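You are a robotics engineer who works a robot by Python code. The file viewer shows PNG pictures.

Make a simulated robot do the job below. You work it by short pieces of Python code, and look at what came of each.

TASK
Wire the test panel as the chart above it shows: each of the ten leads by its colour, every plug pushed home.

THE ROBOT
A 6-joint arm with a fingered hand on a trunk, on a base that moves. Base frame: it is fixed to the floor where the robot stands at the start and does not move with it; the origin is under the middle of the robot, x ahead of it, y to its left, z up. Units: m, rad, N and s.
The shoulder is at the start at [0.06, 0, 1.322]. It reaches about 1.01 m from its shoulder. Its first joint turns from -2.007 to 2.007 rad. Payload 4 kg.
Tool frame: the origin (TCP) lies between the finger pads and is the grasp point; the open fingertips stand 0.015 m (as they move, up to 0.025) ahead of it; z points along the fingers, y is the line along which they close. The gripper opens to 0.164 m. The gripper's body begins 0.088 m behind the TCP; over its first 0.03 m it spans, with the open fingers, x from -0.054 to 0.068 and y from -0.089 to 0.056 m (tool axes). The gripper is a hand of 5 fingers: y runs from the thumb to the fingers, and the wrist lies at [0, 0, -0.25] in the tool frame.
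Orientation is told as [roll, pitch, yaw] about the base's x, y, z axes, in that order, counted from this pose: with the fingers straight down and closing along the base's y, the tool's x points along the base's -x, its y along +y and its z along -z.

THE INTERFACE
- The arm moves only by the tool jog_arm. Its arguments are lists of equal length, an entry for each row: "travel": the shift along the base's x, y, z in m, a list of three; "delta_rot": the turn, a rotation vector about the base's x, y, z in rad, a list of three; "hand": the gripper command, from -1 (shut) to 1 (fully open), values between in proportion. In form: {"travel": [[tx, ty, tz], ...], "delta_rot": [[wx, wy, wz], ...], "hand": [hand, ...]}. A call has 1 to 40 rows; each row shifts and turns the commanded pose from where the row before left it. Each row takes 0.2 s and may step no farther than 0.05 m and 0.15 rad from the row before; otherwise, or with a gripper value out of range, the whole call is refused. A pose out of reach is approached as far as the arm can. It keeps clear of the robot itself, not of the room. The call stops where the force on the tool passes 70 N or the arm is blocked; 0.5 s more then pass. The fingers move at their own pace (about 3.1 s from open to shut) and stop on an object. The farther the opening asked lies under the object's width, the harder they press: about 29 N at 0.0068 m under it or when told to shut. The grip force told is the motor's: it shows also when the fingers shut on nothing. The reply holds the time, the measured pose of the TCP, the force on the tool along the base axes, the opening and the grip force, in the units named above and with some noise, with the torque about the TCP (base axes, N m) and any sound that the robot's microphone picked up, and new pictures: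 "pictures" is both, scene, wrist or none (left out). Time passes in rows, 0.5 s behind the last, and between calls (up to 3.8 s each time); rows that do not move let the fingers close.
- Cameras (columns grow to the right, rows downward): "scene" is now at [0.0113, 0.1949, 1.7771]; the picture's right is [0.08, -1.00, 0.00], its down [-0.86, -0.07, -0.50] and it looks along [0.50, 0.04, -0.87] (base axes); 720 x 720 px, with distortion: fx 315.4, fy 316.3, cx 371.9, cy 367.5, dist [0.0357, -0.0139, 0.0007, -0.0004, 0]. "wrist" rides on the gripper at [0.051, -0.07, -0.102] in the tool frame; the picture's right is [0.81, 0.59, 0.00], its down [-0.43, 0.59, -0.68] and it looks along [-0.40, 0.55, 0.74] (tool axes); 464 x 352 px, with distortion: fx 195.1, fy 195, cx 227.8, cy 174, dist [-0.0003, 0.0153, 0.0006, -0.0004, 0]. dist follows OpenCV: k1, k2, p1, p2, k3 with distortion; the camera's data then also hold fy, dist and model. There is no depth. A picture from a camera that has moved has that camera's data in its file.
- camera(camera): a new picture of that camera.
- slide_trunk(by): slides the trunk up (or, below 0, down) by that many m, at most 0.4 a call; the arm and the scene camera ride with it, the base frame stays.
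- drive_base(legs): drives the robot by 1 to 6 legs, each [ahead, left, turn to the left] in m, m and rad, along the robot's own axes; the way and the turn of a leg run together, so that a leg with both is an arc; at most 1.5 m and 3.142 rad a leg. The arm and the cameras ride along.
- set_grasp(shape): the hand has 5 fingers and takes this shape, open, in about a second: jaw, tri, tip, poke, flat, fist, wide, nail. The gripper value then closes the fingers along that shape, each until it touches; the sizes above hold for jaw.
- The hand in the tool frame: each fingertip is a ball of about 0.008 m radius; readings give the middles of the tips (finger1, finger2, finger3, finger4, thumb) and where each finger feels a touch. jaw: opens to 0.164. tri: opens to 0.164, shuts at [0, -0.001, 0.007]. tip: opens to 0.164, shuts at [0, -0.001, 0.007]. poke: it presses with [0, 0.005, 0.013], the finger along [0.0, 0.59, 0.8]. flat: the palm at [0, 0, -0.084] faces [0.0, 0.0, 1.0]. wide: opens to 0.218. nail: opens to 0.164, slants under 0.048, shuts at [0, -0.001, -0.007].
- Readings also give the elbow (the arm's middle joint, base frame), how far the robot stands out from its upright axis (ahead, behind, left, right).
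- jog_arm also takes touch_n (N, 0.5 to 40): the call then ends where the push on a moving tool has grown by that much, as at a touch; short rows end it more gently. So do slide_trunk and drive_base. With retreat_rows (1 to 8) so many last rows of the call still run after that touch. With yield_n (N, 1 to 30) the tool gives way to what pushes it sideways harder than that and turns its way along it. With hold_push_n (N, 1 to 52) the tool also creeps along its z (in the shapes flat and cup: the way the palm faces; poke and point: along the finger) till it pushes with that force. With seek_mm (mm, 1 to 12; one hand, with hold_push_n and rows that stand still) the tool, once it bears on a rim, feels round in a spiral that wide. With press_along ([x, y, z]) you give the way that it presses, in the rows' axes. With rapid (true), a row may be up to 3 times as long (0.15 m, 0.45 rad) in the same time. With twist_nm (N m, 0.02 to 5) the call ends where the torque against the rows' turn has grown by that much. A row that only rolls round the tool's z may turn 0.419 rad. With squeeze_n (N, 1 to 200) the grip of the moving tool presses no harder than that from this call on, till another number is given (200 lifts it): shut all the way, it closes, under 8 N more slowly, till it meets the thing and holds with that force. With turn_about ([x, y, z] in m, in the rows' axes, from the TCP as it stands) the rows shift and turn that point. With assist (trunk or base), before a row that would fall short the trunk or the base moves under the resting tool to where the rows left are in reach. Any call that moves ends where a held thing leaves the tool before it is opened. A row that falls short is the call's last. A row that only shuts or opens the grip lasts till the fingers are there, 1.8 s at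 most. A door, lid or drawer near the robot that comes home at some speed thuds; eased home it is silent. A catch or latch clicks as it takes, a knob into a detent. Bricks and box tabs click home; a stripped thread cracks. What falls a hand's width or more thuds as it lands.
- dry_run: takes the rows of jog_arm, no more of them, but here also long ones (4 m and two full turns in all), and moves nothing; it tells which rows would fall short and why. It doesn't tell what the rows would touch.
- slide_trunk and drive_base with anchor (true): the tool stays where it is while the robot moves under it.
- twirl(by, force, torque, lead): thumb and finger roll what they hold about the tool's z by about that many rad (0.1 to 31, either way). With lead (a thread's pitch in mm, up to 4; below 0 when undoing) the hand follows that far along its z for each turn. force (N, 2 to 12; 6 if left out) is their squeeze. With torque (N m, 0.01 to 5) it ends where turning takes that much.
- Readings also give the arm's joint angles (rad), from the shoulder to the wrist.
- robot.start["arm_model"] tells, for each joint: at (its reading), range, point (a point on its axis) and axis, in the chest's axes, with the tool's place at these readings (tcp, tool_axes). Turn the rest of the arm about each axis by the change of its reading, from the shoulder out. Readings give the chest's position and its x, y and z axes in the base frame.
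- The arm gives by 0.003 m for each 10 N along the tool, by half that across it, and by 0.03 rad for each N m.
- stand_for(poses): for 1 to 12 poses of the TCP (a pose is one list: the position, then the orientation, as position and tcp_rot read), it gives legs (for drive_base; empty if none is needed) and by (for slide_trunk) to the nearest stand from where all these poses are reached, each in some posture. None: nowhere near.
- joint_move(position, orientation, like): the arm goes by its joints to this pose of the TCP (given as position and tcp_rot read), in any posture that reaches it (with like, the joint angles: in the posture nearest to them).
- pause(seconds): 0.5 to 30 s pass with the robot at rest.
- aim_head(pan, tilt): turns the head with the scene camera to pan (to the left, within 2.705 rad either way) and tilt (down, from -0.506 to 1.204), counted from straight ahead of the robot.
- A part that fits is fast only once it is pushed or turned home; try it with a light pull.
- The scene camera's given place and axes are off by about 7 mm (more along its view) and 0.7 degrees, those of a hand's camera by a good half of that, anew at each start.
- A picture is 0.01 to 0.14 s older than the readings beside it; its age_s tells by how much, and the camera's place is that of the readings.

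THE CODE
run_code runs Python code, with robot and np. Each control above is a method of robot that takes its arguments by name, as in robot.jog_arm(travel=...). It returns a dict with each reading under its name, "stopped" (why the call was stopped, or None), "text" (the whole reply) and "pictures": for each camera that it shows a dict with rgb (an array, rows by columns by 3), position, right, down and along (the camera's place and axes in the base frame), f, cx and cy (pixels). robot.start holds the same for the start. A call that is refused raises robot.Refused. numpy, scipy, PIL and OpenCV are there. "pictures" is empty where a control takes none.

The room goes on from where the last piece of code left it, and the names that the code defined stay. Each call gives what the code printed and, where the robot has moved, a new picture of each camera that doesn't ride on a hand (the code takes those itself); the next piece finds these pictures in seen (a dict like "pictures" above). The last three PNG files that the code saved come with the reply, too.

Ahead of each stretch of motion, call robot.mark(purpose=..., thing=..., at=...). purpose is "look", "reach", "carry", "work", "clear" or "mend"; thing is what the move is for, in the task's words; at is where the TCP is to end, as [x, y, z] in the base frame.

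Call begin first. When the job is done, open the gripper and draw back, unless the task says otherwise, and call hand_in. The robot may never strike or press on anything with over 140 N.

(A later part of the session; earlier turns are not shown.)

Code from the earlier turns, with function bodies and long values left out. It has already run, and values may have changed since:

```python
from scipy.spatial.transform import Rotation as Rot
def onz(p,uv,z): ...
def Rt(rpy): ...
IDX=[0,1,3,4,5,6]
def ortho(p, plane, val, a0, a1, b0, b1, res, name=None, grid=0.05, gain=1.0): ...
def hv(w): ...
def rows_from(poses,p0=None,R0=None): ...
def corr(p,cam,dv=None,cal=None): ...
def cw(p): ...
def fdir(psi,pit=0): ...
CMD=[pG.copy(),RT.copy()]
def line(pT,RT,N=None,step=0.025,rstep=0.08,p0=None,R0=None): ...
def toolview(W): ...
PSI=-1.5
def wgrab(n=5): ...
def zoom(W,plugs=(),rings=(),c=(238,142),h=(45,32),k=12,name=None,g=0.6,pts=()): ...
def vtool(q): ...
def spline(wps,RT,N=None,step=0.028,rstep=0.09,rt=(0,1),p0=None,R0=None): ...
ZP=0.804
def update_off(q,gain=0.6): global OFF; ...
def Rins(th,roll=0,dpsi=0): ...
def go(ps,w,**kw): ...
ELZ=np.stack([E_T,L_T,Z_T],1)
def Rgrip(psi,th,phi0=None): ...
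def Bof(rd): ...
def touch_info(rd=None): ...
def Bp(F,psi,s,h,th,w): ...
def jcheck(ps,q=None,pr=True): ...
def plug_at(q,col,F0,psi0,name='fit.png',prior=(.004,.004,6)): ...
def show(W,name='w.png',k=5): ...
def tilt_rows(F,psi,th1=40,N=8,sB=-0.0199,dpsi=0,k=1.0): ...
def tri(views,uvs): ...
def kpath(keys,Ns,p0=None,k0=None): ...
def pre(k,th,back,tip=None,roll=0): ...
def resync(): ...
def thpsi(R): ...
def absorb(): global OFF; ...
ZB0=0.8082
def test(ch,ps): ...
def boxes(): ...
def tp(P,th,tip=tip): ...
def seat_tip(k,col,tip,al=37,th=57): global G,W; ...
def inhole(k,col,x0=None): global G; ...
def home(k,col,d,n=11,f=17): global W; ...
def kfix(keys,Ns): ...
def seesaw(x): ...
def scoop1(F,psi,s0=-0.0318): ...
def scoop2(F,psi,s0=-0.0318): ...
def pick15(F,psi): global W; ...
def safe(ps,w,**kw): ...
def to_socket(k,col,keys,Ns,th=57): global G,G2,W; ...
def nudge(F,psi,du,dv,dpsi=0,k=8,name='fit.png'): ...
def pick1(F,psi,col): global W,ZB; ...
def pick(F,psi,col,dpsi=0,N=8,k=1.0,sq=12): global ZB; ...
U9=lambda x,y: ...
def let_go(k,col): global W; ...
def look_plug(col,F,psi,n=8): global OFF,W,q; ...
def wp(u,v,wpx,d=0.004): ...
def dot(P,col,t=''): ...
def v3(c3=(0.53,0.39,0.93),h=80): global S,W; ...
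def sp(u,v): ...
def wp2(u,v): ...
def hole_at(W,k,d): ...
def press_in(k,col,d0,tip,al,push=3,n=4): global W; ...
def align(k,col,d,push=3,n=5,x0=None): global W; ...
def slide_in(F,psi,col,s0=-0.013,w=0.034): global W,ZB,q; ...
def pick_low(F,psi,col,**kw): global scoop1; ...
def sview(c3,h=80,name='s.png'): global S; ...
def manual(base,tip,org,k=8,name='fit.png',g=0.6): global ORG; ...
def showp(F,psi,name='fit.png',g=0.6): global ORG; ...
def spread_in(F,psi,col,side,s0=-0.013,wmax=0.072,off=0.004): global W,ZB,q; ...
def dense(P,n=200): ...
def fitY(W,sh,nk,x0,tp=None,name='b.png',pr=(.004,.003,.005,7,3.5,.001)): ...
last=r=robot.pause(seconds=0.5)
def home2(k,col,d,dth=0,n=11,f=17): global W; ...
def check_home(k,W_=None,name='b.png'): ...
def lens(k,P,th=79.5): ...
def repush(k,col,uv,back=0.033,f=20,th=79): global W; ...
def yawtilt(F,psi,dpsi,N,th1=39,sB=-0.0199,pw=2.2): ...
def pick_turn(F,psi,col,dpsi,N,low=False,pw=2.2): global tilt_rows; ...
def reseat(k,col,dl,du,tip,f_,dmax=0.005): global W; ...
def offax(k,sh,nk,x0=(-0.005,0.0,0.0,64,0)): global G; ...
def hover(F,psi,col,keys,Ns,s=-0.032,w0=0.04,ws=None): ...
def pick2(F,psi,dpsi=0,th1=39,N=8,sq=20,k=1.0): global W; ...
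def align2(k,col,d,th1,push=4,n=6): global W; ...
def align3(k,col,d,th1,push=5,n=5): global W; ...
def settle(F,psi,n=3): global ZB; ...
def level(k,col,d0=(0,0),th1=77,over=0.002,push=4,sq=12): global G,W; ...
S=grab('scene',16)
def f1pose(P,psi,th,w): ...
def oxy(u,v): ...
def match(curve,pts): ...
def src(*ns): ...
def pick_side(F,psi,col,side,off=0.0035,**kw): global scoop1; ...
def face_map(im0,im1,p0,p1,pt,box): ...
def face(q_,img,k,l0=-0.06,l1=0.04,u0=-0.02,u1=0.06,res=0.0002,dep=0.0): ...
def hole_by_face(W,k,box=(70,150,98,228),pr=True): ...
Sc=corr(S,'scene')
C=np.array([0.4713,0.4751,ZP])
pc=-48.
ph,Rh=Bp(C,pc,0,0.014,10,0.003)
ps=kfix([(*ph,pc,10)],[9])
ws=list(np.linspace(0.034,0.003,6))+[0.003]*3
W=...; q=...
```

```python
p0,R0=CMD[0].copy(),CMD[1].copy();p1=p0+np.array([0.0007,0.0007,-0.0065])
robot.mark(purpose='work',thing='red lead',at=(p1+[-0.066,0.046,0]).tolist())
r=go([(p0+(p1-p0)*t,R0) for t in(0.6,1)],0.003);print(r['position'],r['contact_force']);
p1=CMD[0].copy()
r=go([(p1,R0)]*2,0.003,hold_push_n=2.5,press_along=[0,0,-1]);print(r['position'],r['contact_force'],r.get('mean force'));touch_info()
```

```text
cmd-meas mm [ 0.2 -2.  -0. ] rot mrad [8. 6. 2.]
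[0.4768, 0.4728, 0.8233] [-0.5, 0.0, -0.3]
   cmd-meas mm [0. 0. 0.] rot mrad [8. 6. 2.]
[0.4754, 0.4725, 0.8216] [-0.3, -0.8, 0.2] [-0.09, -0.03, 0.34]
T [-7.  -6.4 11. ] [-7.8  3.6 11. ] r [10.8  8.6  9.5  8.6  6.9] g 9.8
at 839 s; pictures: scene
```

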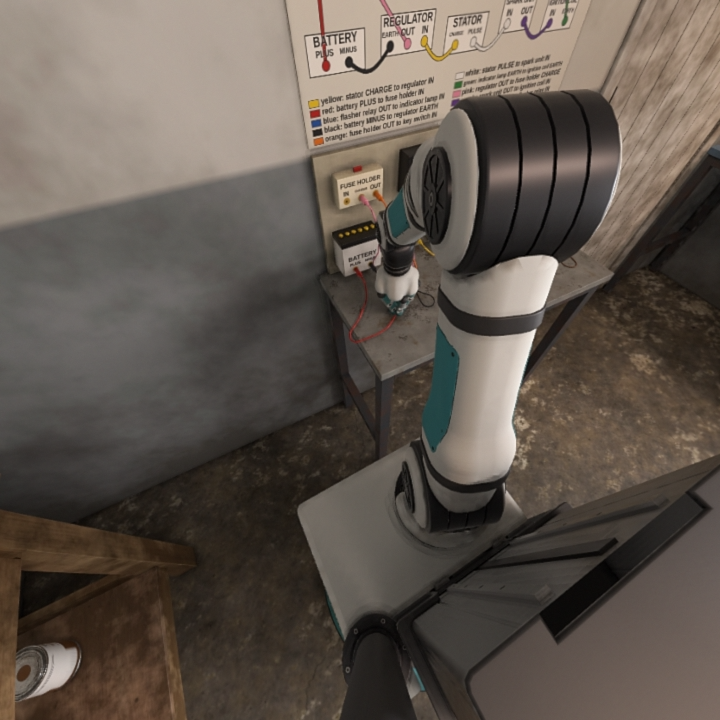

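```python
p0=CMD[0].copy();ps=[(p0,R0)]*2+spline([p0+[-0.03,0.026,0],p0+[-0.07,0.045,0]],Rgrip(-34,10),N=8)
r=go(ps,0.003,hold_push_n=3,press_along=[0,0,-1]);print(r['position'],r['contact_force'],r['stopped']);touch_info();resync()
W=wgrab(5);q=cw(W);ortho(q,'z',ZP,0.42,0.58,0.37,0.53,0.0002,'a.png',grid=0.02,gain=1.3)
```

```text
cmd-meas mm [0. 0. 0.] rot mrad [8. 8. 9.]
[0.4056, 0.5179, 0.8213] [1.1, -1.2, 1.6] None
T [-7.  -6.3 11.1] [-7.8  3.6 11. ] r [10.8  8.8  9.4  8.6  6.9] g 9.7
at 844 s; pictures: scene, a.png
```

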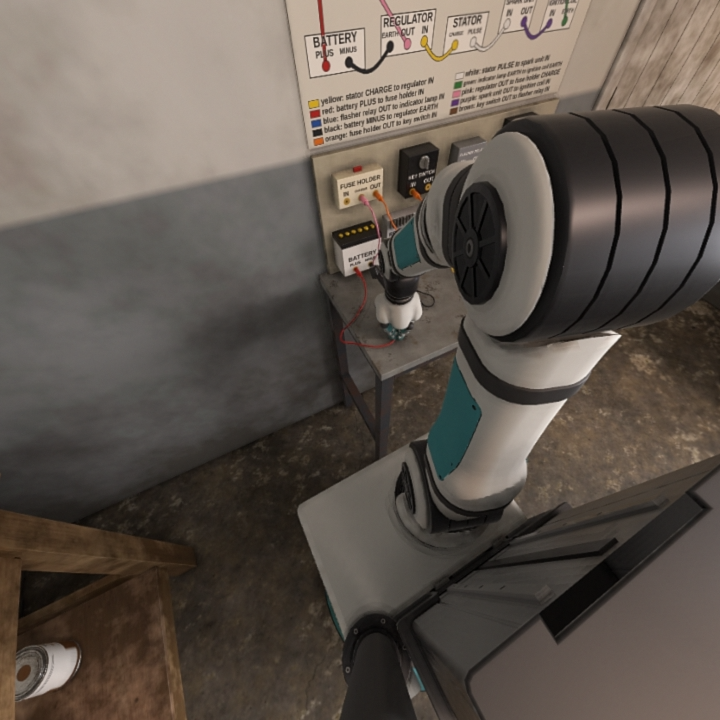

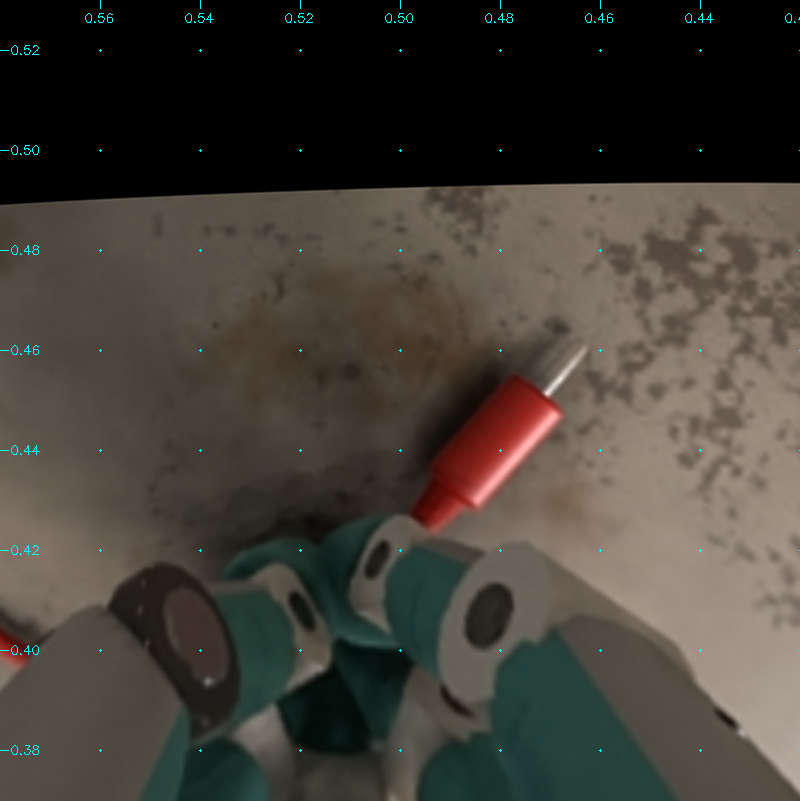

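```python
F=np.array([0.4505,0.4725,ZP]);psi=-41.;p=CMD[0]
F,psi=hover(F,psi,'red',[(p[0]+0.003,p[1]-0.002,p[2]+0.012,-35,9)],[2,5],ws=[0.003,0.012,0.024,0.032]);show(W)
```

```text
clearance mm {'table': (np.float64(11.0), 0)} of 7
rows 7 max joint step 0.05 ik err 0.0000 q end [ 0.4   0.12  2.12 -0.04  0.81  2.23] j5 min 0.65 j6 2.2 2.23
   cmd-meas mm [-0.9  1.5  0.1] rot mrad [-6.  7. -1.]
[0.4412, 0.4799, 0.8387] None [-0.3, 0.0, 0.5] 0.0241 0.0064
vis-cmd [ 1.6 -0.7 -1.2] OFF [ 1.6 -0.7 -1.2]
plug red [0.4418 0.4615 0.804 ] -81.1 sd [0.0001 0.0002 0.4202] (0.21, np.float64(0.95))
at 846 s; pictures: scene, fit.png, w.png
```

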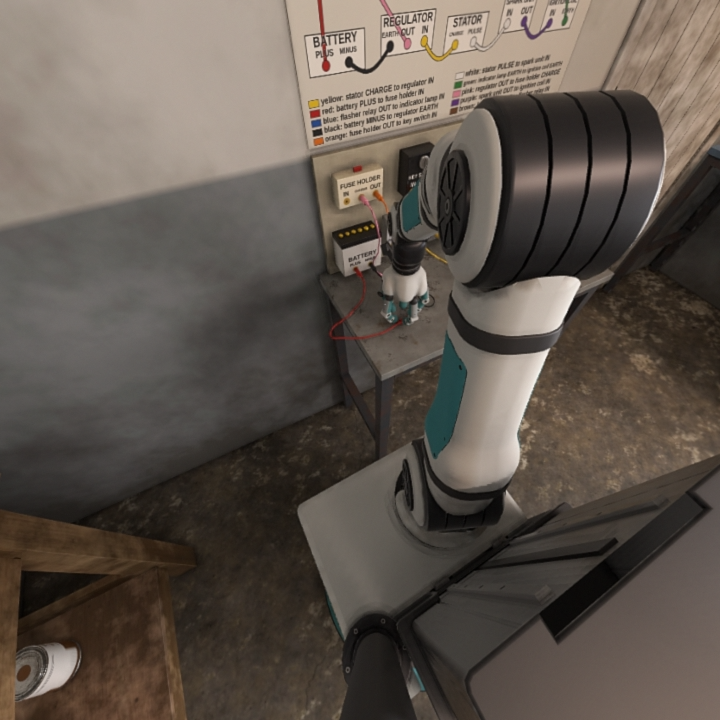

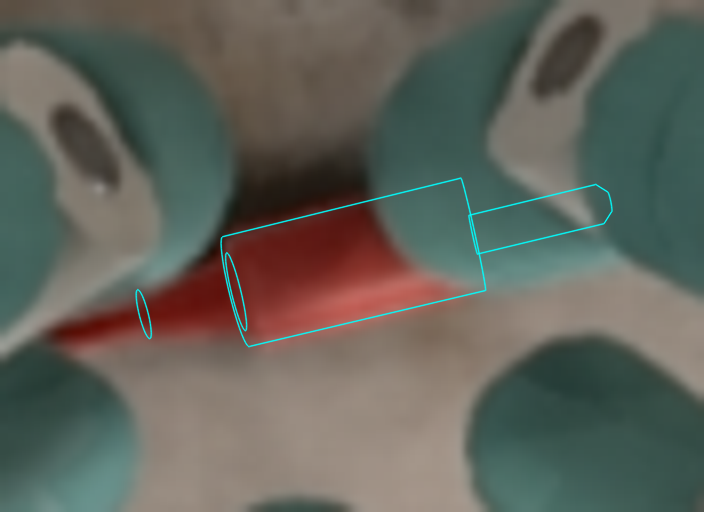

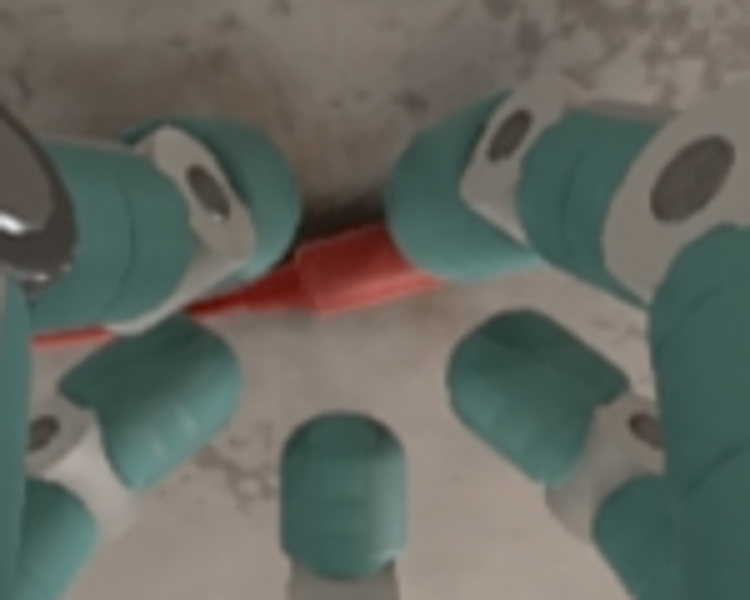

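```python
print([ (j['range']) for j in robot.start['arm_model']['joints']] if 'joints' in robot.start['arm_model'] else robot.start['arm_model'].keys())
ph,Rh=Bp(F,psi,-0.032,0.022,5,0.032);ps=kfix([(*ph,psi,5)],[8]);J=jcheck(ps,pr=False);print(J[-1].round(2),J[:,-1].max())
qq=np.array(last['joint angles']);qq[IDX]=J[-1,:6]
for dp,N,k_ in((85,16,1.0),(85,16,1.2),(85,18,1.25)):
    ps2,ws2=tilt_rows(F,psi,th1=39,N=N,dpsi=dp,k=k_);J2=jcheck(ps2,q=qq,pr=False);print(dp,N,k_,J2[:,-1].max().round(2),J2[:,-2].max().round(4),np.abs(J2[:,4]).min().round(2),J2[-1,:6].round(2),max(np.linalg.norm(Rot.from_matrix(b[1]@a[1].T).as_rotvec()) for a,b in zip(ps2[:-1],ps2[1:])))
ps2,ws2=yawtilt(F,psi,88,16,39,pw=2.2);J2=jcheck(ps2,q=qq,pr=False);print(J2[:,-1].max().round(2),J2[:,-2].max().round(4),np.abs(J2[:,4]).min().round(2),J2[-1,:6].round(2),max(np.linalg.norm(Rot.from_matrix(b[1]@a[1].T).as_rotvec()) for a,b in zip(ps2[:-1],ps2[1:])))
```

```text
dict_keys(['at', 'range', 'point', 'axis', 'slides', 'tcp', 'tool_axes'])
[ 0.39  0.15  2.09 -0.1   0.86  2.98  0.    0.03] 0.13888737424722608
85 16 1.0 0.59 0.0035 0.19 [ 0.64  0.    2.49  1.36  0.43 -0.05] 0.1178960872924319
85 16 1.2 0.5 0.0015 0.26 [ 0.64  0.    2.49  1.36  0.43 -0.05] 0.13898765441315447
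85 18 1.25 0.43 0.0019 0.28 [ 0.64  0.    2.49  1.36  0.43 -0.05] 0.12834944305281293
0.44 0.0 0.29 [ 0.66  0.02  2.48  1.32  0.47 -0.06] 0.11487200559800917
at 846 s; pictures: none, as the robot has not moved
```

```python
print(robot.start['arm_model']['range'])
tr,dr=rows_from(ps,*CMD);print(robot.dry_run(travel=np.array(tr).tolist(),delta_rot=np.array(dr).tolist(),hand=[hv(0.032)]*len(tr))['text'][:600])
```

```text
[[-1.95477, 1.95477], [-0.31416, 2.70526], [0.0, 0.0], [0.03491, 2.56563], [-2.86234, 2.86234], [-1.41372, 1.41372], [-3.00197, 3.00197]]
every row is in reach
fingertips at the last pose, as now bent (base frame): [[0.442, 0.45, 0.835], [0.417, 0.462, 0.833], [0.421, 0.49, 0.832], [0.449, 0.495, 0.831], [0.462, 0.47, 0.834]]
at 846 s; pictures: scene
```

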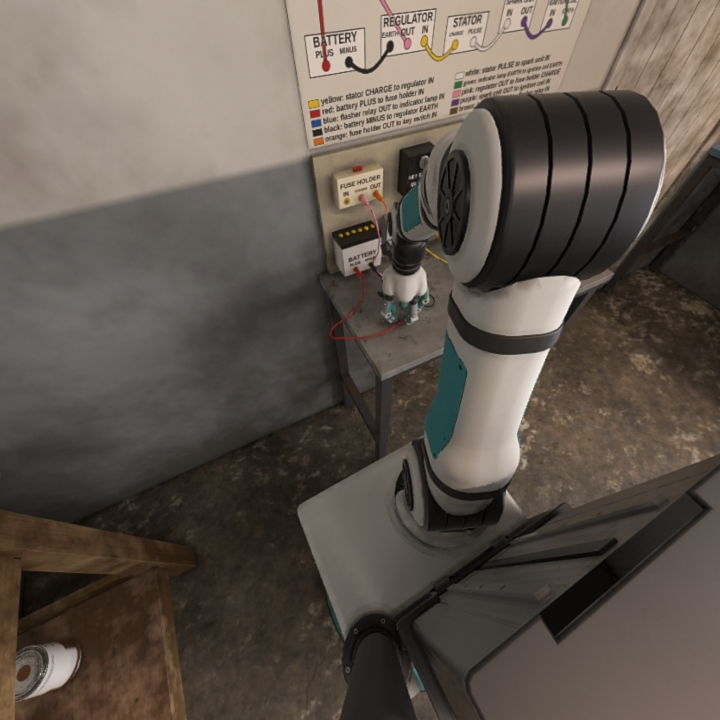

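```python
Fp,pp_=F.copy(),psi
psh=-77.;Fh=F+0.008*fdir(psi)-0.008*fdir(psh)
ph,Rh=Bp(Fh,psh,-0.032,0.019,5,0.032);ps=kfix([(*ph,psh,5)],[7])
if safe(ps,0.032):
    robot.mark(purpose='reach',thing='red plug',at=ph.tolist());r=go(ps,0.032);print(r['position'],r['stopped'],r['joint angles'])
    F,psi=look_plug('red',Fp,pp_);show(W)
```

```text
clearance mm {} of 7
rows 7 max joint step 0.14 ik err 0.0000 q end [ 0.39  0.15  2.1  -0.1   0.84  2.9 ] j5 min 0.81 j6 2.27 2.9
   cmd-meas mm [ 2.1  1.3 -1.2] rot mrad [-1.  7. -5.]
[0.4361, 0.4732, 0.837] None [0.403, 0.14, 0.0, 2.107, -0.089, 0.84, 2.882]
vis-cmd [-1.1 -0.2 -0.7] OFF [-1.1 -0.2 -0.7]
plug red [0.4426 0.46   0.804 ] -79.9 sd [0.0001 0.0001 0.3073] (0.17, np.float64(0.81))
at 848 s; pictures: scene, fit.png, w.png
```

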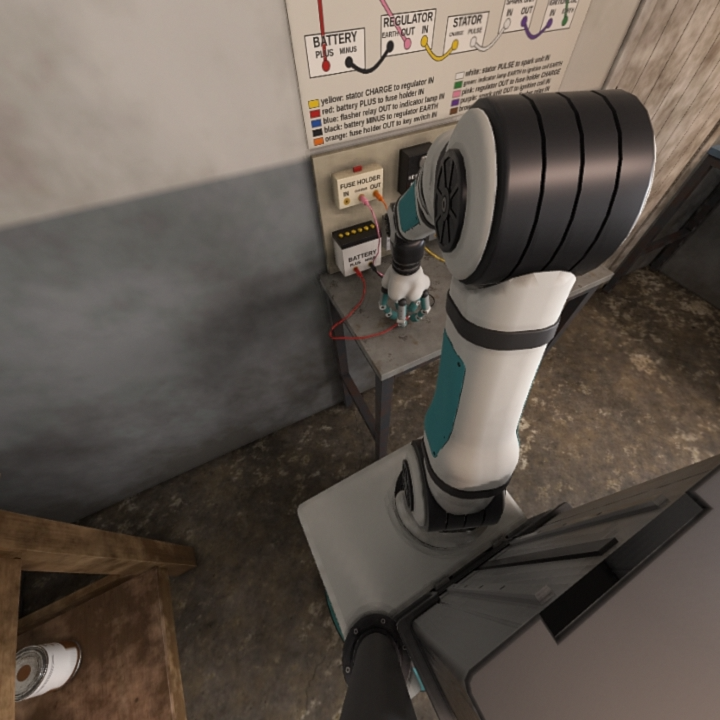

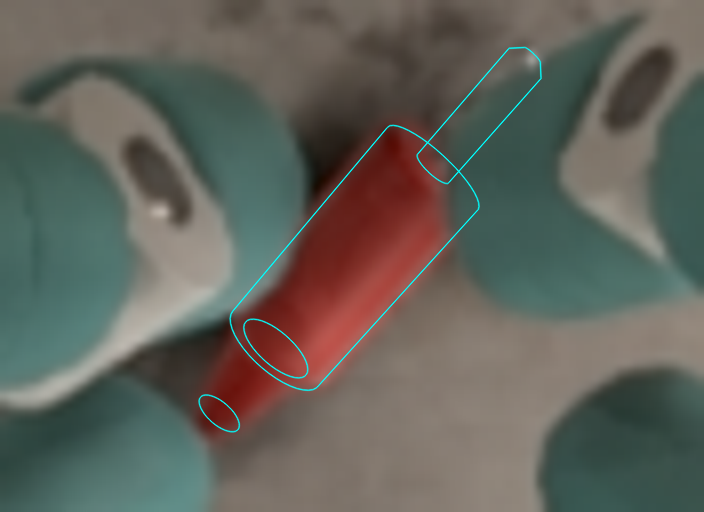

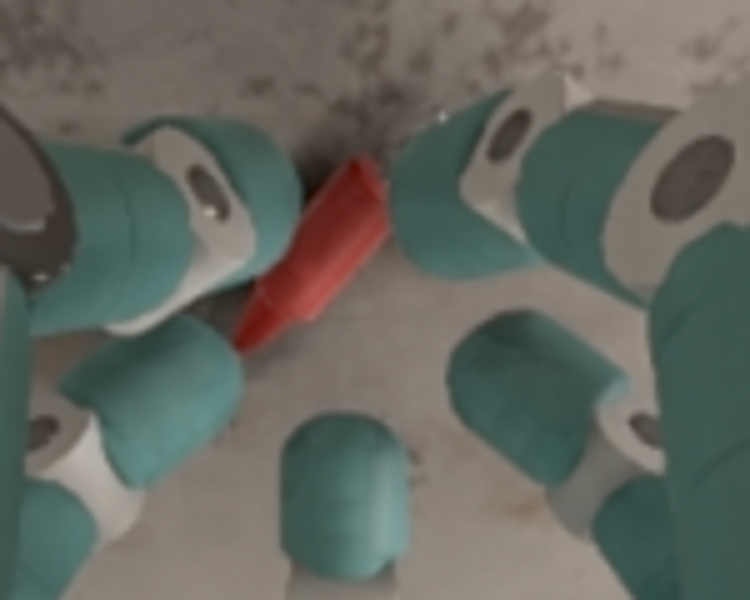

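```python
psh=-78.5;Fh=F+0.008*fdir(psi)-0.008*fdir(psh)
ps1=scoop1(Fh,psh)+scoop2(Fh,psh)[0]+yawtilt(Fh,psh,88,18,39)[0];J=jcheck(ps1,pr=False);print(J[:,5].max(),J[:,-1].max(),J[:,-2].max(),J[-1].round(2))
if J[:,5].max()<2.975 and J[:,-1].max()<0.44:
    F,psi=Fh,psh;print(pick_turn(F,psi,'red',88,18))
```

```text
3.001969110578369 0.3568506530790375 0.0005448008924806304 [ 0.68  0.03  2.46  1.28  0.51 -0.08  0.    0.17]
at 848 s; pictures: none, as the robot has not moved
```

```python
print(J[:14,5].round(3))
for psh in(-77,-76,-75):
    Fh=F+0.008*fdir(psi)-0.008*fdir(psh)
    ps1=scoop1(Fh,psh)+scoop2(Fh,psh)[0]+yawtilt(Fh,psh,85,18,39)[0];J=jcheck(ps1,pr=False);print(psh,J[:,5].max(),J[:,-1].max(),J[:,-2].max(),J[-1].round(2))
```

```text
[2.93  2.932 2.935 2.938 2.939 2.939 2.942 2.952 2.976 3.002 2.941 2.871 2.796 2.715]
-77 2.976423781148469 0.35943534855969117 5.138730560211995e-08 [ 0.67  0.02  2.47  1.3   0.49 -0.07  0.    0.17]
-76 2.956741473511148 0.34856723041732485 4.387378278878775e-08 [ 0.68  0.03  2.46  1.29  0.51 -0.08  0.    0.17]
-75 2.936961037265731 0.3434499987917383 3.8910480998389744e-08 [ 0.69  0.03  2.46  1.28  0.52 -0.08  0.    0.16]
at 848 s; pictures: none, as the robot has not moved
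```

```python
psh=-76.5;F=F+0.006*fdir(psi)-0.006*fdir(psh);psi=psh;print(pick_turn(F,psi,'red',85,17))
```

```text
cmd-meas mm [ 1.1  0.6 -1.8] rot mrad [ 5.  1. -2.]
[0.438, 0.4725, 0.8184] [0.4, -0.1, -0.1] -0.15
T [-19.4 -14.7   5.1] [-19.8  14.2   6.6] r [24.5 24.  24.4 24.4 23.9] g 0.0
   cmd-meas mm [ 0.1  0.1 -1. ] rot mrad [ 5.  1. -2.]
[0.439, 0.473, 0.8167] [-1.4, -1.0, 1.0] 1.37
T [-19.4 -14.7   5.1] [-19.8  14.2   6.6] r [24.4 24.  24.4 24.4 23.9] g 0.0 | o1 [-1.5 -0.8  8.5] | o4 [-1.7 -5.1  9.1]
   cmd-meas mm [-0.8  0.7 -3. ] rot mrad [ 5.  1. -2.]
[0.4399, 0.4724, 0.8178] [-0.6, -1.2, 2.2] 1.43
T [-19.4 -14.7   5.1] [-20.3  13.9   6.6] r [24.3 24.  24.4 24.6 23.9] g 0.0 | o1 [-0.9 -0.1  9.4] | o4 [-1.1 -5.4 10.1]
   cmd-meas mm [-0.8  0.3 -3.7] rot mrad [ 7.  1. -2.]
[0.4399, 0.4728, 0.8176] [-1.2, -1.4, 4.9] 3.65
T [-19.4 -14.7   5.1] [-19.2  14.8   6. ] r [24.3 24.  24.4 24.2 23.9] g 0.1 | o1 [-2.  0. 10.] | o3 [-1.6  6.3  9.3]
   cmd-meas mm [ 0.7 -0.5 -2.2] rot mrad [ 3.  3. -1.]
[0.44, 0.4668, 0.8172] [0.9, 0.2, -0.3] 0.0293
T [-14.7 -11.8   3.5] [-14.6  12.4   3.9] r [19.1 16.2 18.9 19.1 18.1] g 4.3 | o1 [-6.2  1.4  4. ] | o3 [1.3 6.1 1.1] | o4 [ 2.1 -6.5  1.3]
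clearance mm {'table': (np.float64(-2.2), 16)} of 17
rows 17 max joint step 0.39 ik err 0.0000 q end [ 0.68  0.03  2.47  1.31  0.5  -0.1 ] j5 min 0.30 j6 -0.1 2.9
   cmd-meas mm [ 0.7  1.2 -0.8] rot mrad [-3.  0. -2.]
[0.4437, 0.4791, 0.8212] [0.2, -0.1, -0.1] 0.0238 None
T [-10.6 -10.4   4.4] [-11.3  11.6   4. ] r [12.2 12.1 14.9 16.2 13. ] g 6.5 | o3 [ 1.3  5.2 -0.6] | o4 [ 3.2 -6.3 -0.3]
   cmd-meas mm [ 1.3 -0.2 -1.6] rot mrad [-4. -2. -2.]
[0.4431, 0.4805, 0.8223] [0.7, 0.4, -0.3] 0.0209
T [-8.9 -9.   3.1] [-8.1 11.9  2.4] r [10.   9.7 12.7 14.4 11.1] g 11.5 | o3 [3.  1.9 0.5] | o4 [ 1.7 -5.3  0.5]
True
at 858 s; pictures: scene, w.png
```

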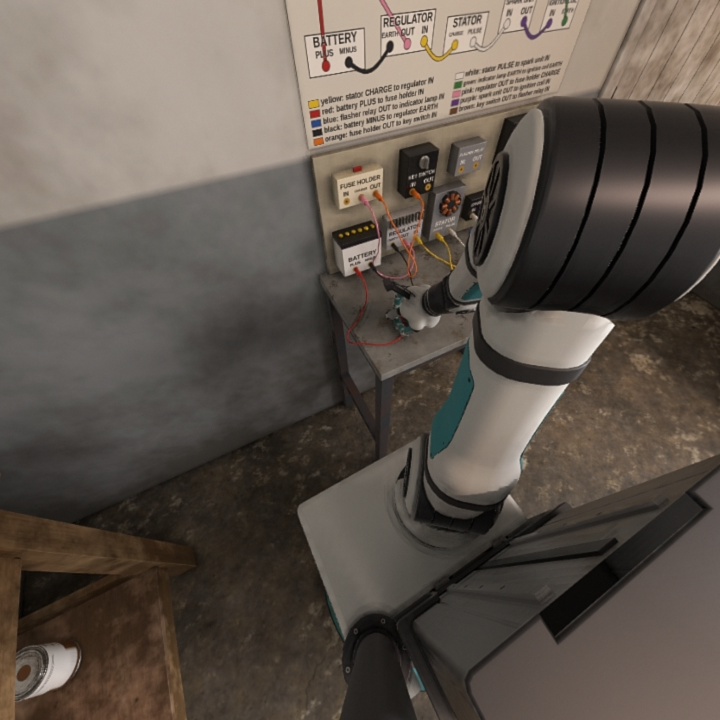

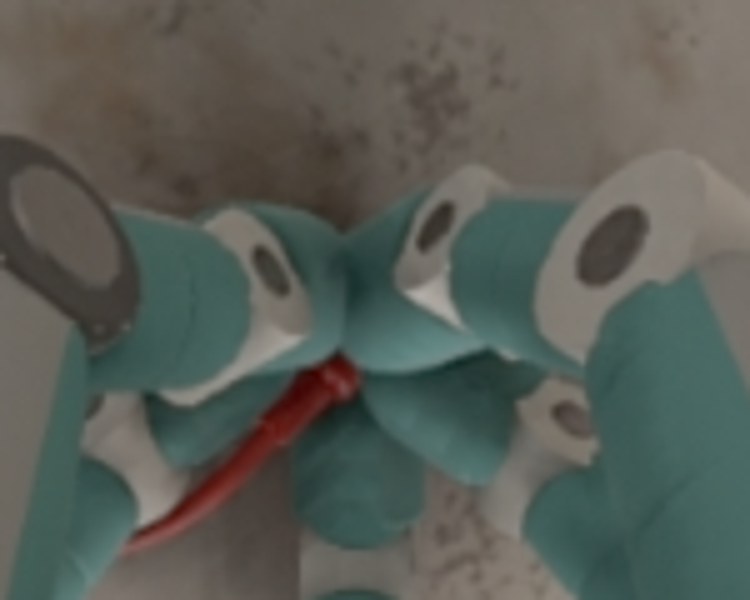

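```python
W=wgrab(10);zoom(toolview(W),[],c=(226,160),h=(32,46),k=9,g=0.5,name='a.png');sview((0.45,0.48,0.82),h=40);print((np.array(last['fingertips'])@ELZ*1e3).round(1),thpsi(Rt(last['tcp_rot'])))
```

```text
[[10.  -0.2  2.4]
 [ 3.2 -9.1  2.7]
 [-8.9 -9.   3.1]
 [-8.1 11.9  2.4]
 [ 3.4 10.6  3.2]] (np.float64(8.633357243406426), np.float64(38.92740467245405))
at 858 s; pictures: a.png, s.png
```

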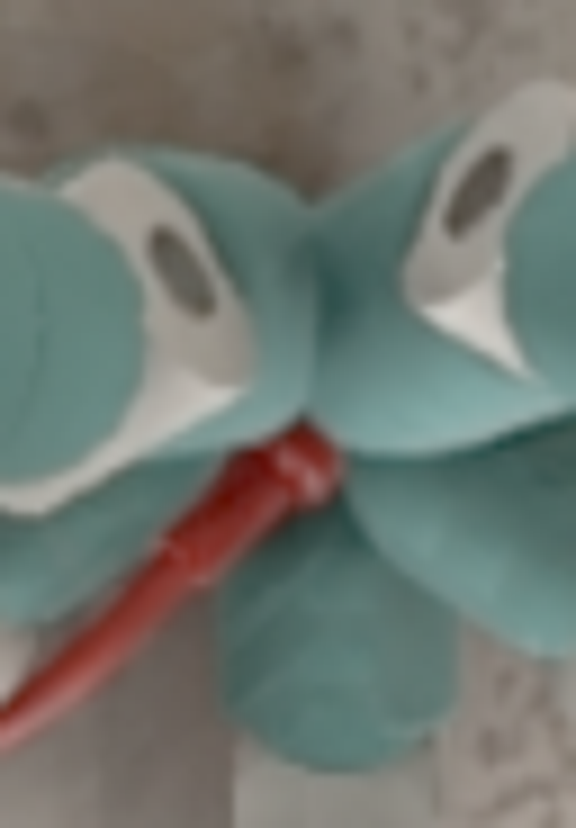

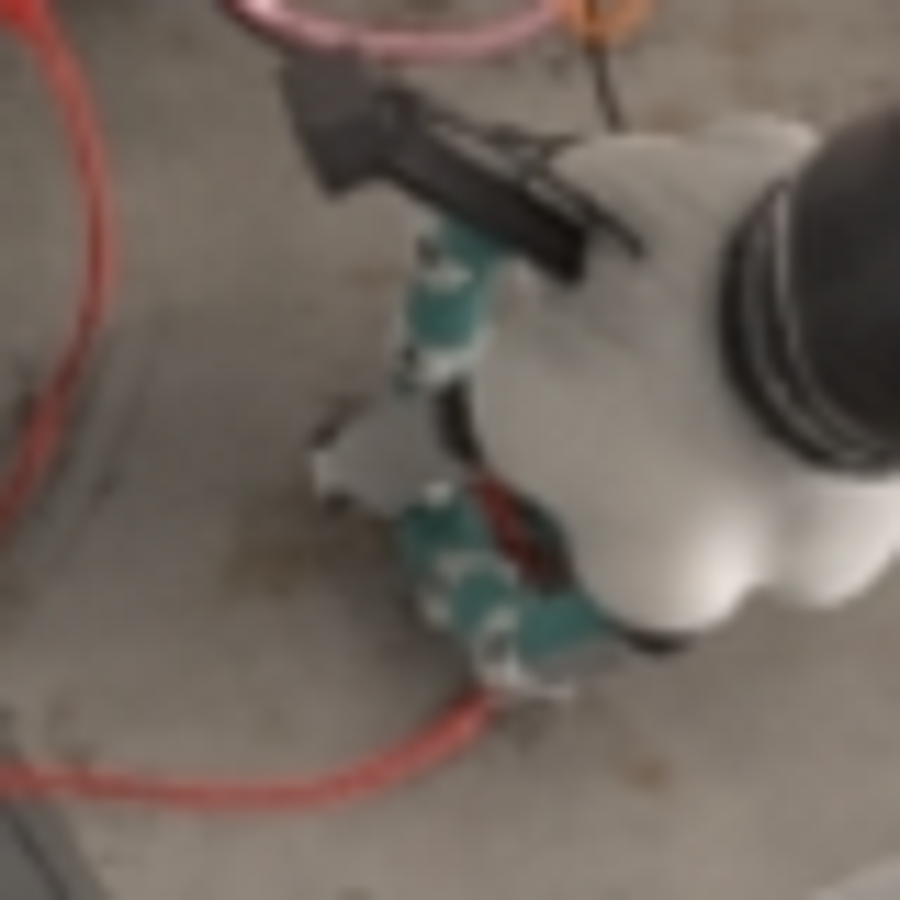

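```python
resync();ZB=ZB0;p0,R0=CMD[0].copy(),CMD[1].copy();p1=p0+[0.038,0.003,0.0005]
ps=line(p1,R0,N=5)+[(p1+[0,0,0.001],R0),(p1+[0,0,0.004],R0)];ws=[0.0]*5+[0.032,0.034]
ps2=kpath([(p1[0]+0.001,p1[1]+0.001,p1[2]+0.02,0,30),(p1[0]+0.002,p1[1]+0.003,0.846,-45,8)],[3,8],p0=ps[-1][0],k0=thpsi(R0));ps+=ps2;ws+=[0.036]*len(ps2)
if safe(ps,[max(w,0.02) for w in ws],table=-3):
    robot.mark(purpose='mend',thing='red plug',at=ps[-1][0].tolist());r=go(ps,ws,squeeze_n=11);print(r['position'],r['contact_force'],r['stopped']);touch_info()
    W=wgrab(5);q=cw(W);ortho(q,'z',ZP,0.41,0.57,0.41,0.57,0.0002,'a.png',grid=0.02,gain=1.3)
```

```text
clearance mm {'table': (np.float64(-0.9), 5)} of 18
rows 18 max joint step 0.43 ik err 0.0000 q end [ 0.34  0.18  2.04 -0.09  0.8   2.39] j5 min 0.40 j6 -0.05 2.39
at 858 s; pictures: none, as the robot has not moved
```

```python
ps=ps[:7];ws=ws[:7]
ps2=kpath([(p1[0]+0.001,p1[1]+0.001,p1[2]+0.02,-2,27),(p1[0]+0.002,p1[1]+0.003,0.846,-45,8)],[5,7],p0=ps[-1][0],k0=thpsi(R0));ps+=ps2;ws+=[0.036]*len(ps2)
if safe(ps,[max(w,0.02) for w in ws],table=-3):
    robot.mark(purpose='mend',thing='red plug',at=ps[-1][0].tolist());r=go(ps,ws,squeeze_n=11);print(r['position'],r['contact_force'],r['stopped']);touch_info()
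    W=wgrab(5);q=cw(W);ortho(q,'z',ZP,0.41,0.57,0.41,0.57,0.0002,'a.png',grid=0.02,gain=1.3)
```

```text
rows too long 0.1554530839033877 0.009820102581948915
at 858 s; pictures: none, as the robot has not moved
```

```python
ps=ps[:7];ws=ws[:7]
ps2=kpath([(p1[0]+0.001,p1[1]+0.001,p1[2]+0.02,-3,28),(p1[0]+0.002,p1[1]+0.003,0.846,-45,8)],[5,9],p0=ps[-1][0],k0=thpsi(R0));ps+=ps2;ws+=[0.036]*len(ps2)
if safe(ps,[max(w,0.02) for w in ws],table=-3):
    robot.mark(purpose='mend',thing='red plug',at=ps[-1][0].tolist());r=go(ps,ws,squeeze_n=11);print(r['position'],r['contact_force'],r['stopped']);touch_info()
    W=wgrab(5);q=cw(W);ortho(q,'z',ZP,0.41,0.57,0.41,0.57,0.0002,'a.png',grid=0.02,gain=1.3)
```

```text
clearance mm {'table': (np.float64(-0.9), 5)} of 21
rows 21 max joint step 0.33 ik err 0.0000 q end [ 0.34  0.18  2.04 -0.09  0.8   2.39] j5 min 0.39 j6 -0.05 2.39
   cmd-meas mm [-1.1 -0.3  0.6] rot mrad [11.  4.  2.]
[0.484, 0.4867, 0.8454] [-0.5, 0.2, 0.6] None
T [-20.7 -15.1   7.1] [-21.1  15.5   7.8] r [25.  25.5 25.6 26.2 26. ] g 0.1
at 863 s; pictures: scene, a.png
```

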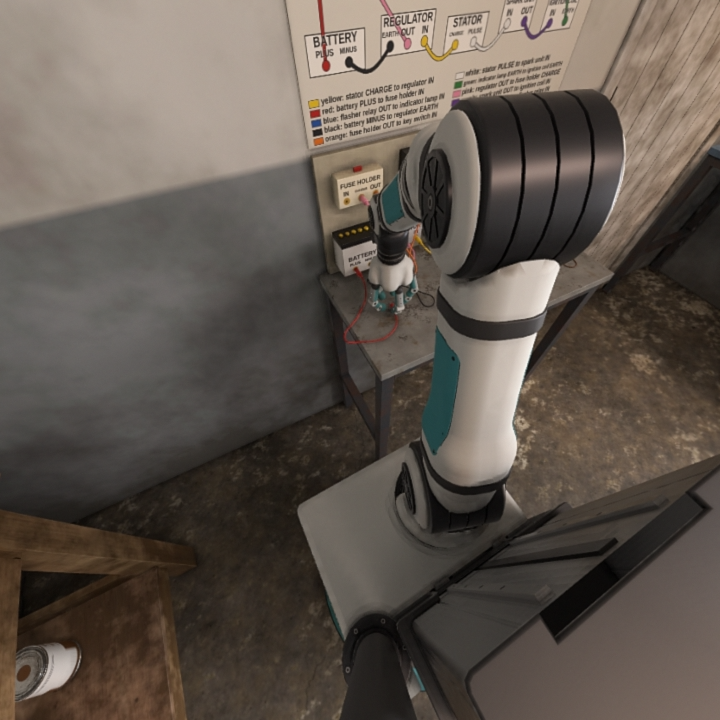

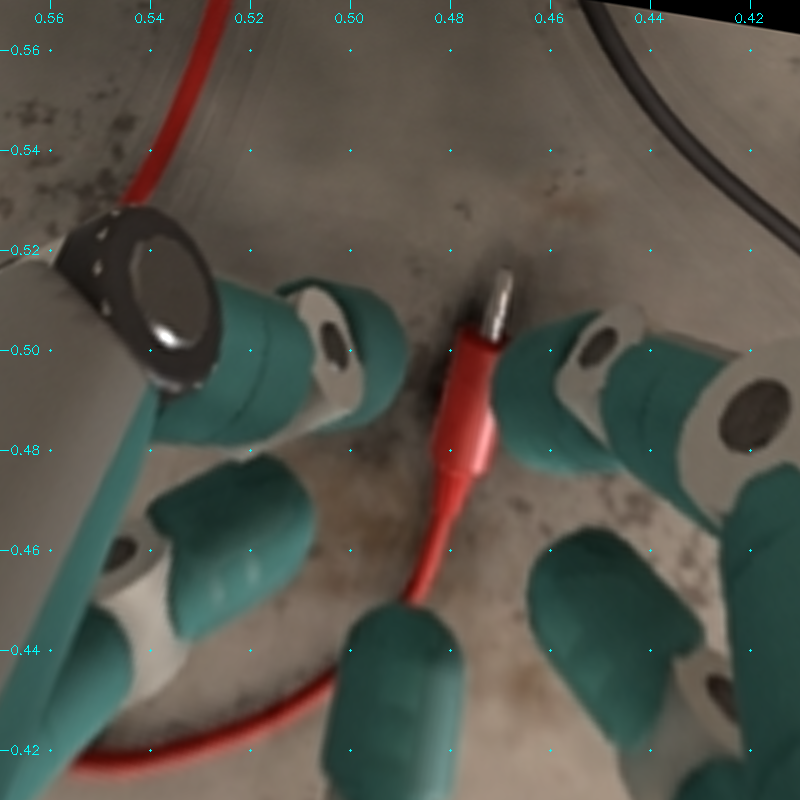

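```python
update_off(q,1.0);absorb();F,psi=plug_at(q,'red',np.array([0.502,0.472,ZP]),-13.)
F,psi=hover(F,psi,'red',[],[6],ws=[0.032]);show(W)
```

```text
vis-cmd [ 3.  -0.6 -0.6] OFF [ 3.  -0.6 -0.6]
plug red [0.5012 0.4731 0.804 ] -13.4 sd [0.0001 0.0001 0.3793] (0.19, np.float64(0.64))
clearance mm {} of 6
rows 6 max joint step 0.17 ik err 0.0000 q end [0.39 0.23 1.98 0.02 0.84 1.72] j5 min 0.80 j6 1.72 2.34
   cmd-meas mm [ 0.9  1.4 -0.4] rot mrad [6. 8. 0.]
[0.4872, 0.4748, 0.8392] None [0.6, 0.3, -0.5] 0.0235 0.0062
vis-cmd [-0.5  0.4 -0.2] OFF [-0.5  0.4 -0.2]
plug red [0.5007 0.4741 0.804 ] -14.3 sd [0.0001 0.0001 0.3381] (0.2, np.float64(0.53))
at 864 s; pictures: scene, fit.png, w.png
```

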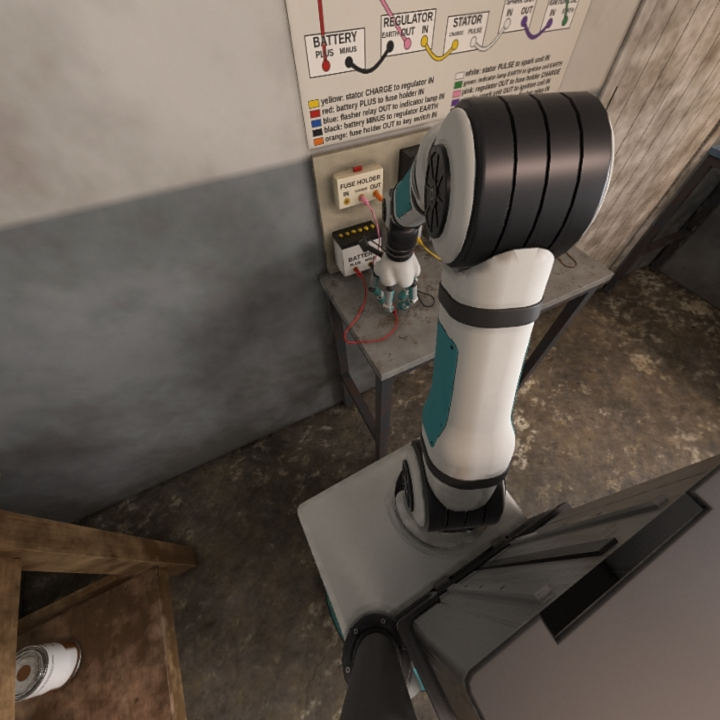

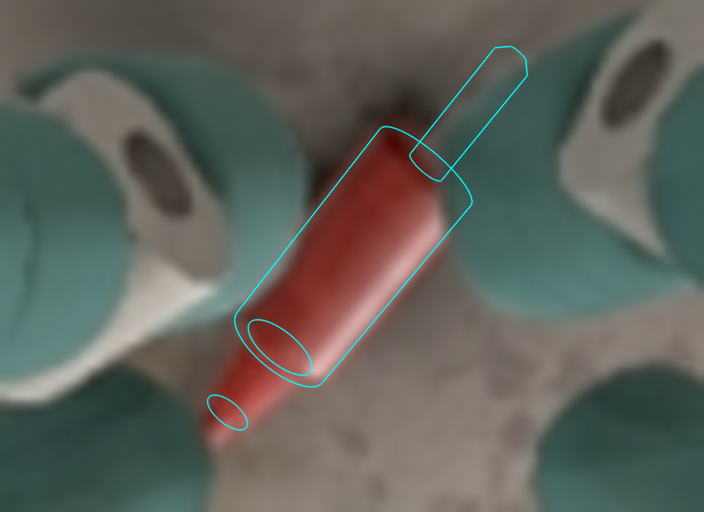

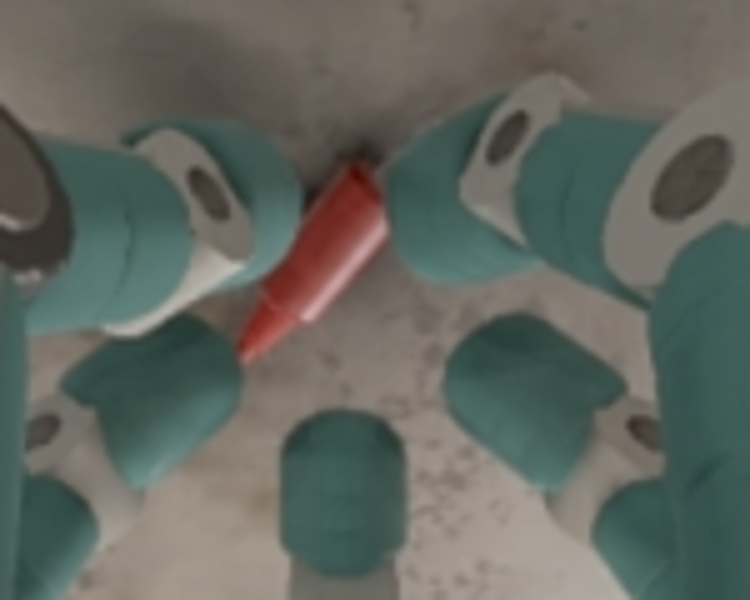

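```python
for dp,N in((10,10),(14,10),(18,10)):
    J=jcheck(scoop1(F,psi)+scoop2(F,psi)[0]+tilt_rows(F,psi,39,N,dpsi=dp,k=1.1)[0],pr=False);print(dp,N,J[:,-1].max().round(2),np.abs(J[:,4]).min().round(2))
print(pick(F,psi,'red',dpsi=14,N=10,k=1.1))
```

```text
10 10 0.32 0.26
14 10 0.3 0.31
18 10 0.29 0.35
   cmd-meas mm [ 1.   0.1 -1.4] rot mrad [5. 2. 1.]
[0.4866, 0.4774, 0.818] [0.1, 0.2, -0.1] 0.43
T [-18.9 -14.4   5.6] [-17.9  14.3   6.8] r [24.4 23.5 23.7 23.  24.1] g 0.0 | o1 [-2.1  0.  10.3]
   cmd-meas mm [-0.1  0.5 -2.7] rot mrad [6. 4. 1.]
[0.4877, 0.477, 0.8184] [1.1, 0.5, 3.2] 1.89
T [-18.9 -14.4   5.6] [-17.9  14.3   6.8] r [23.8 23.5 23.7 23.  24.1] g 0.0 | o1 [-1.   0.5  8.4]
   cmd-meas mm [-0.2  0.4 -3.4] rot mrad [7. 8. 2.]
[0.4878, 0.4771, 0.8182] [0.5, 0.4, 4.6] 4.67
T [-18.9 -14.4   5.6] [-18.9  13.7   6.7] r [23.8 23.5 23.7 23.3 24.1] g 0.2 | o1 [-0.   0.2  8.5] | o4 [-1.8 -4.7 10.1]
   cmd-meas mm [ 1.   0.1 -0.7] rot mrad [1. 4. 1.]
[0.4933, 0.4757, 0.8166] [-0.8, 0.3, 0.4] 0.0287
T [-15.1 -11.    5.2] [-13.3  12.1   5.3] r [18.7 16.6 18.7 18.  18.1] g 4.8 | o1 [-5.  -0.9  3.7] | o3 [2.4 5.6 0.4] | o4 [ 0.6 -6.5 -0.3]
clearance mm {'table': (np.float64(-1.3), 9)} of 10
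rows 10 max joint step 0.30 ik err 0.0000 q end [0.55 0.08 2.4  1.44 0.33 0.02] j5 min 0.31 j6 0.02 1.69
   cmd-meas mm [ 1.4 -0.2  0.4] rot mrad [3. 1. 1.]
[0.4869, 0.4792, 0.8209] [-0.5, 0.2, 0.4] 0.0287 None
T [-12.9 -11.1   4.1] [-11.1  10.4   3.5] r [16.4 13.9 17.  15.2 16. ] g 7.8 | o1 [-2.4 -0.2  8.4] | o3 [ 2.2  4.8 -0.1] | o4 [ 1.9 -5.4 -0.4]
   cmd-meas mm [ 1.1 -0.1  0.6] rot mrad [ 3.  1. -1.]
[0.4872, 0.4791, 0.821] [0.3, 0.2, 0.9] 0.0278
T [-10.4 -10.4   3.1] [-10.2  10.3   2.2] r [16.5 10.5 14.7 14.5 12.7] g 11.7 | o1 [-2.8  0.9  7.9] | o2 [-2.6  3.2  3.9] | o3 [0.9 5.2 0.1] | o4 [ 1.6 -4.4  0. ]
True
at 872 s; pictures: scene, w.png
```

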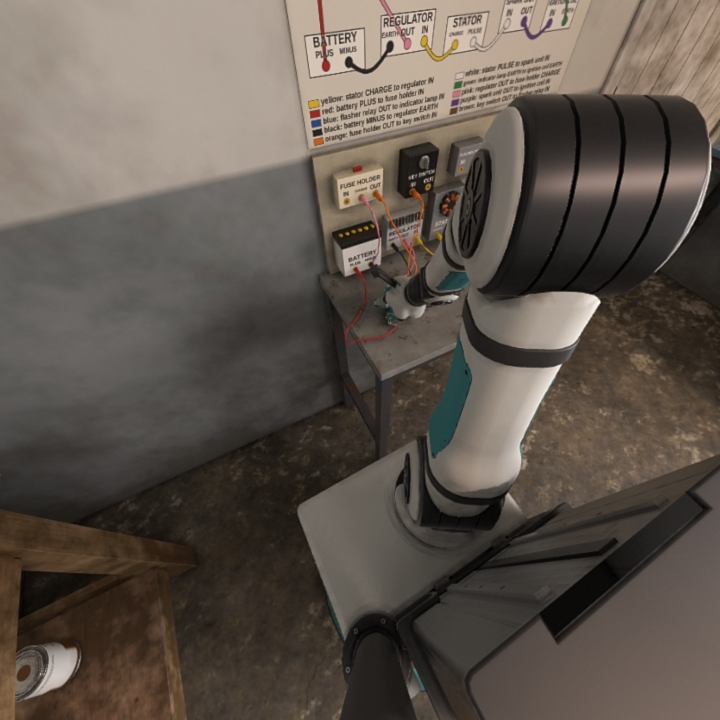

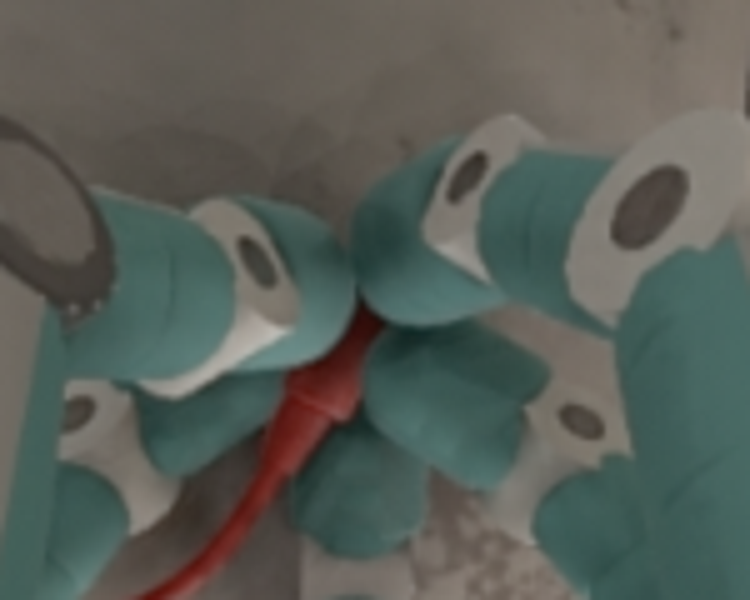

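```python
resync();k='fuseIN';keys=[(0.492,0.495,0.865,3,45),(0.545,0.528,0.975,3,54)];Ns=[4,6,6]
pe,Re=pre(k,57,0.015);ps=kfix(keys+[(*pe,PSI,57)],Ns);print(pe);J=jcheck(ps);print(safe(ps,0.012))
ps2=[(pe+[0.02,0,0.012*t],Rins(57+20*t)) for t in np.linspace(0,1,9)];qq=np.array(last['joint angles']);qq[IDX]=J[-1,:6];jcheck(ps2,q=qq);
```

```text
[0.6146 0.5121 1.0078]
[[ 0.55  0.07  2.41  1.43  0.34  0.02  0.    0.01]
 [ 0.55  0.05  2.42  1.45  0.36 -0.01  0.    0.03]
 [ 0.56  0.02  2.43  1.47  0.39 -0.04  0.    0.03]
 [ 0.56 -0.02  2.44  1.48  0.42 -0.05  0.    0.04]
 [ 0.55 -0.06  2.44  1.47  0.43 -0.03  0.    0.04]
 [ 0.53 -0.1   2.43  1.46  0.44  0.01  0.    0.04]
 [ 0.51 -0.13  2.42  1.43  0.44  0.07  0.    0.05]
 [ 0.48 -0.15  2.4   1.41  0.43  0.13  0.    0.06]
 [ 0.46 -0.16  2.37  1.38  0.42  0.18  0.    0.06]
 [ 0.43 -0.16  2.33  1.37  0.39  0.23  0.    0.05]
 [ 0.41 -0.14  2.29  1.36  0.37  0.27  0.    0.04]
 [ 0.4  -0.11  2.25  1.35  0.35  0.3   0.    0.04]
 [ 0.38 -0.08  2.21  1.35  0.32  0.32  0.    0.04]
 [ 0.37 -0.06  2.17  1.36  0.31  0.33  0.    0.03]
 [ 0.37 -0.04  2.15  1.36  0.29  0.34  0.    0.02]
 [ 0.37 -0.03  2.14  1.36  0.29  0.34  0.    0.01]]
clearance mm {'table': (np.float64(3.4), 0)} of 16
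rows 16 max joint step 0.06 ik err 0.0000 q end [ 0.37 -0.03  2.14  1.36  0.29  0.34] j5 min 0.29 j6 -0.05 0.34
True
[[ 0.35  0.02  2.09  1.34  0.28  0.37  0.    0.06]
 [ 0.35  0.02  2.11  1.57  0.28  0.14  0.    0.23]
 [ 0.36  0.01  2.14  1.79  0.3  -0.08  0.    0.22]
 [ 0.36  0.01  2.16  1.98  0.33 -0.27  0.    0.19]
 [ 0.37  0.02  2.18  2.13  0.37 -0.42  0.    0.15]
 [ 0.37  0.02  2.2   2.25  0.42 -0.54  0.    0.12]
 [ 0.37  0.02  2.22  2.35  0.47 -0.64  0.    0.1 ]
 [ 0.38  0.03  2.24  2.43  0.53 -0.71  0.    0.08]
 [ 0.38  0.04  2.26  2.49  0.59 -0.78  0.    0.06]]
at 872 s; pictures: none, as the robot has not moved
```

```python
print(to_socket(k,'red',keys,[4,5,6]))
```

```text
clearance mm {'table': (np.float64(3.0), 0)} of 15
rows 15 max joint step 0.07 ik err 0.0000 q end [ 0.37 -0.03  2.14  1.36  0.29  0.34] j5 min 0.29 j6 -0.05 0.34
   cmd-meas mm [-0.2 -0.9 -0.7] rot mrad [-7.  8. -4.]
[0.6148, 0.513, 1.0085] [0.3, 0.2, -0.3] None
T [-10.4 -10.4   3.1] [-10.2  10.3   2.2] r [16.5 10.5 14.7 14.5 12.7] g 11.9 | o1 [-2.5 -0.1  8.1] | o2 [-3.7  3.2  2.6] | o3 [ 1.4  4.3 -0.1] | o4 [ 1.5 -4.2 -0.1]
ring [ 3.1 -0.4] [0.12 0.13] 57 hole [ 3.3 -0.3] 39
refine ['fuseIN'] [-2.2  0.1  0.3 -0.1 -0.4 -0.1] max res 0.4
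shoulder [-6.2  0.9 -0.2] alpha 41.4 yaw 0.9 D 11.9 tip [23.   1.5 25.6] sd [1.2 1.  1.5] a 18.1 [-0.   0.1  0.6 -2.   0.5] dil 0.55
shoulder [-5.4 -0.2  1.9] alpha 38.0 yaw -0.1 D 11.9 tip [25.3 -0.2 26. ] sd up 2.0 lat 1.6 a_pair 28.4 below 3.6 8 [ 0.1 -1.2 -1.8 -1.3]
True
at 876 s; pictures: scene, a.png, w.png
```

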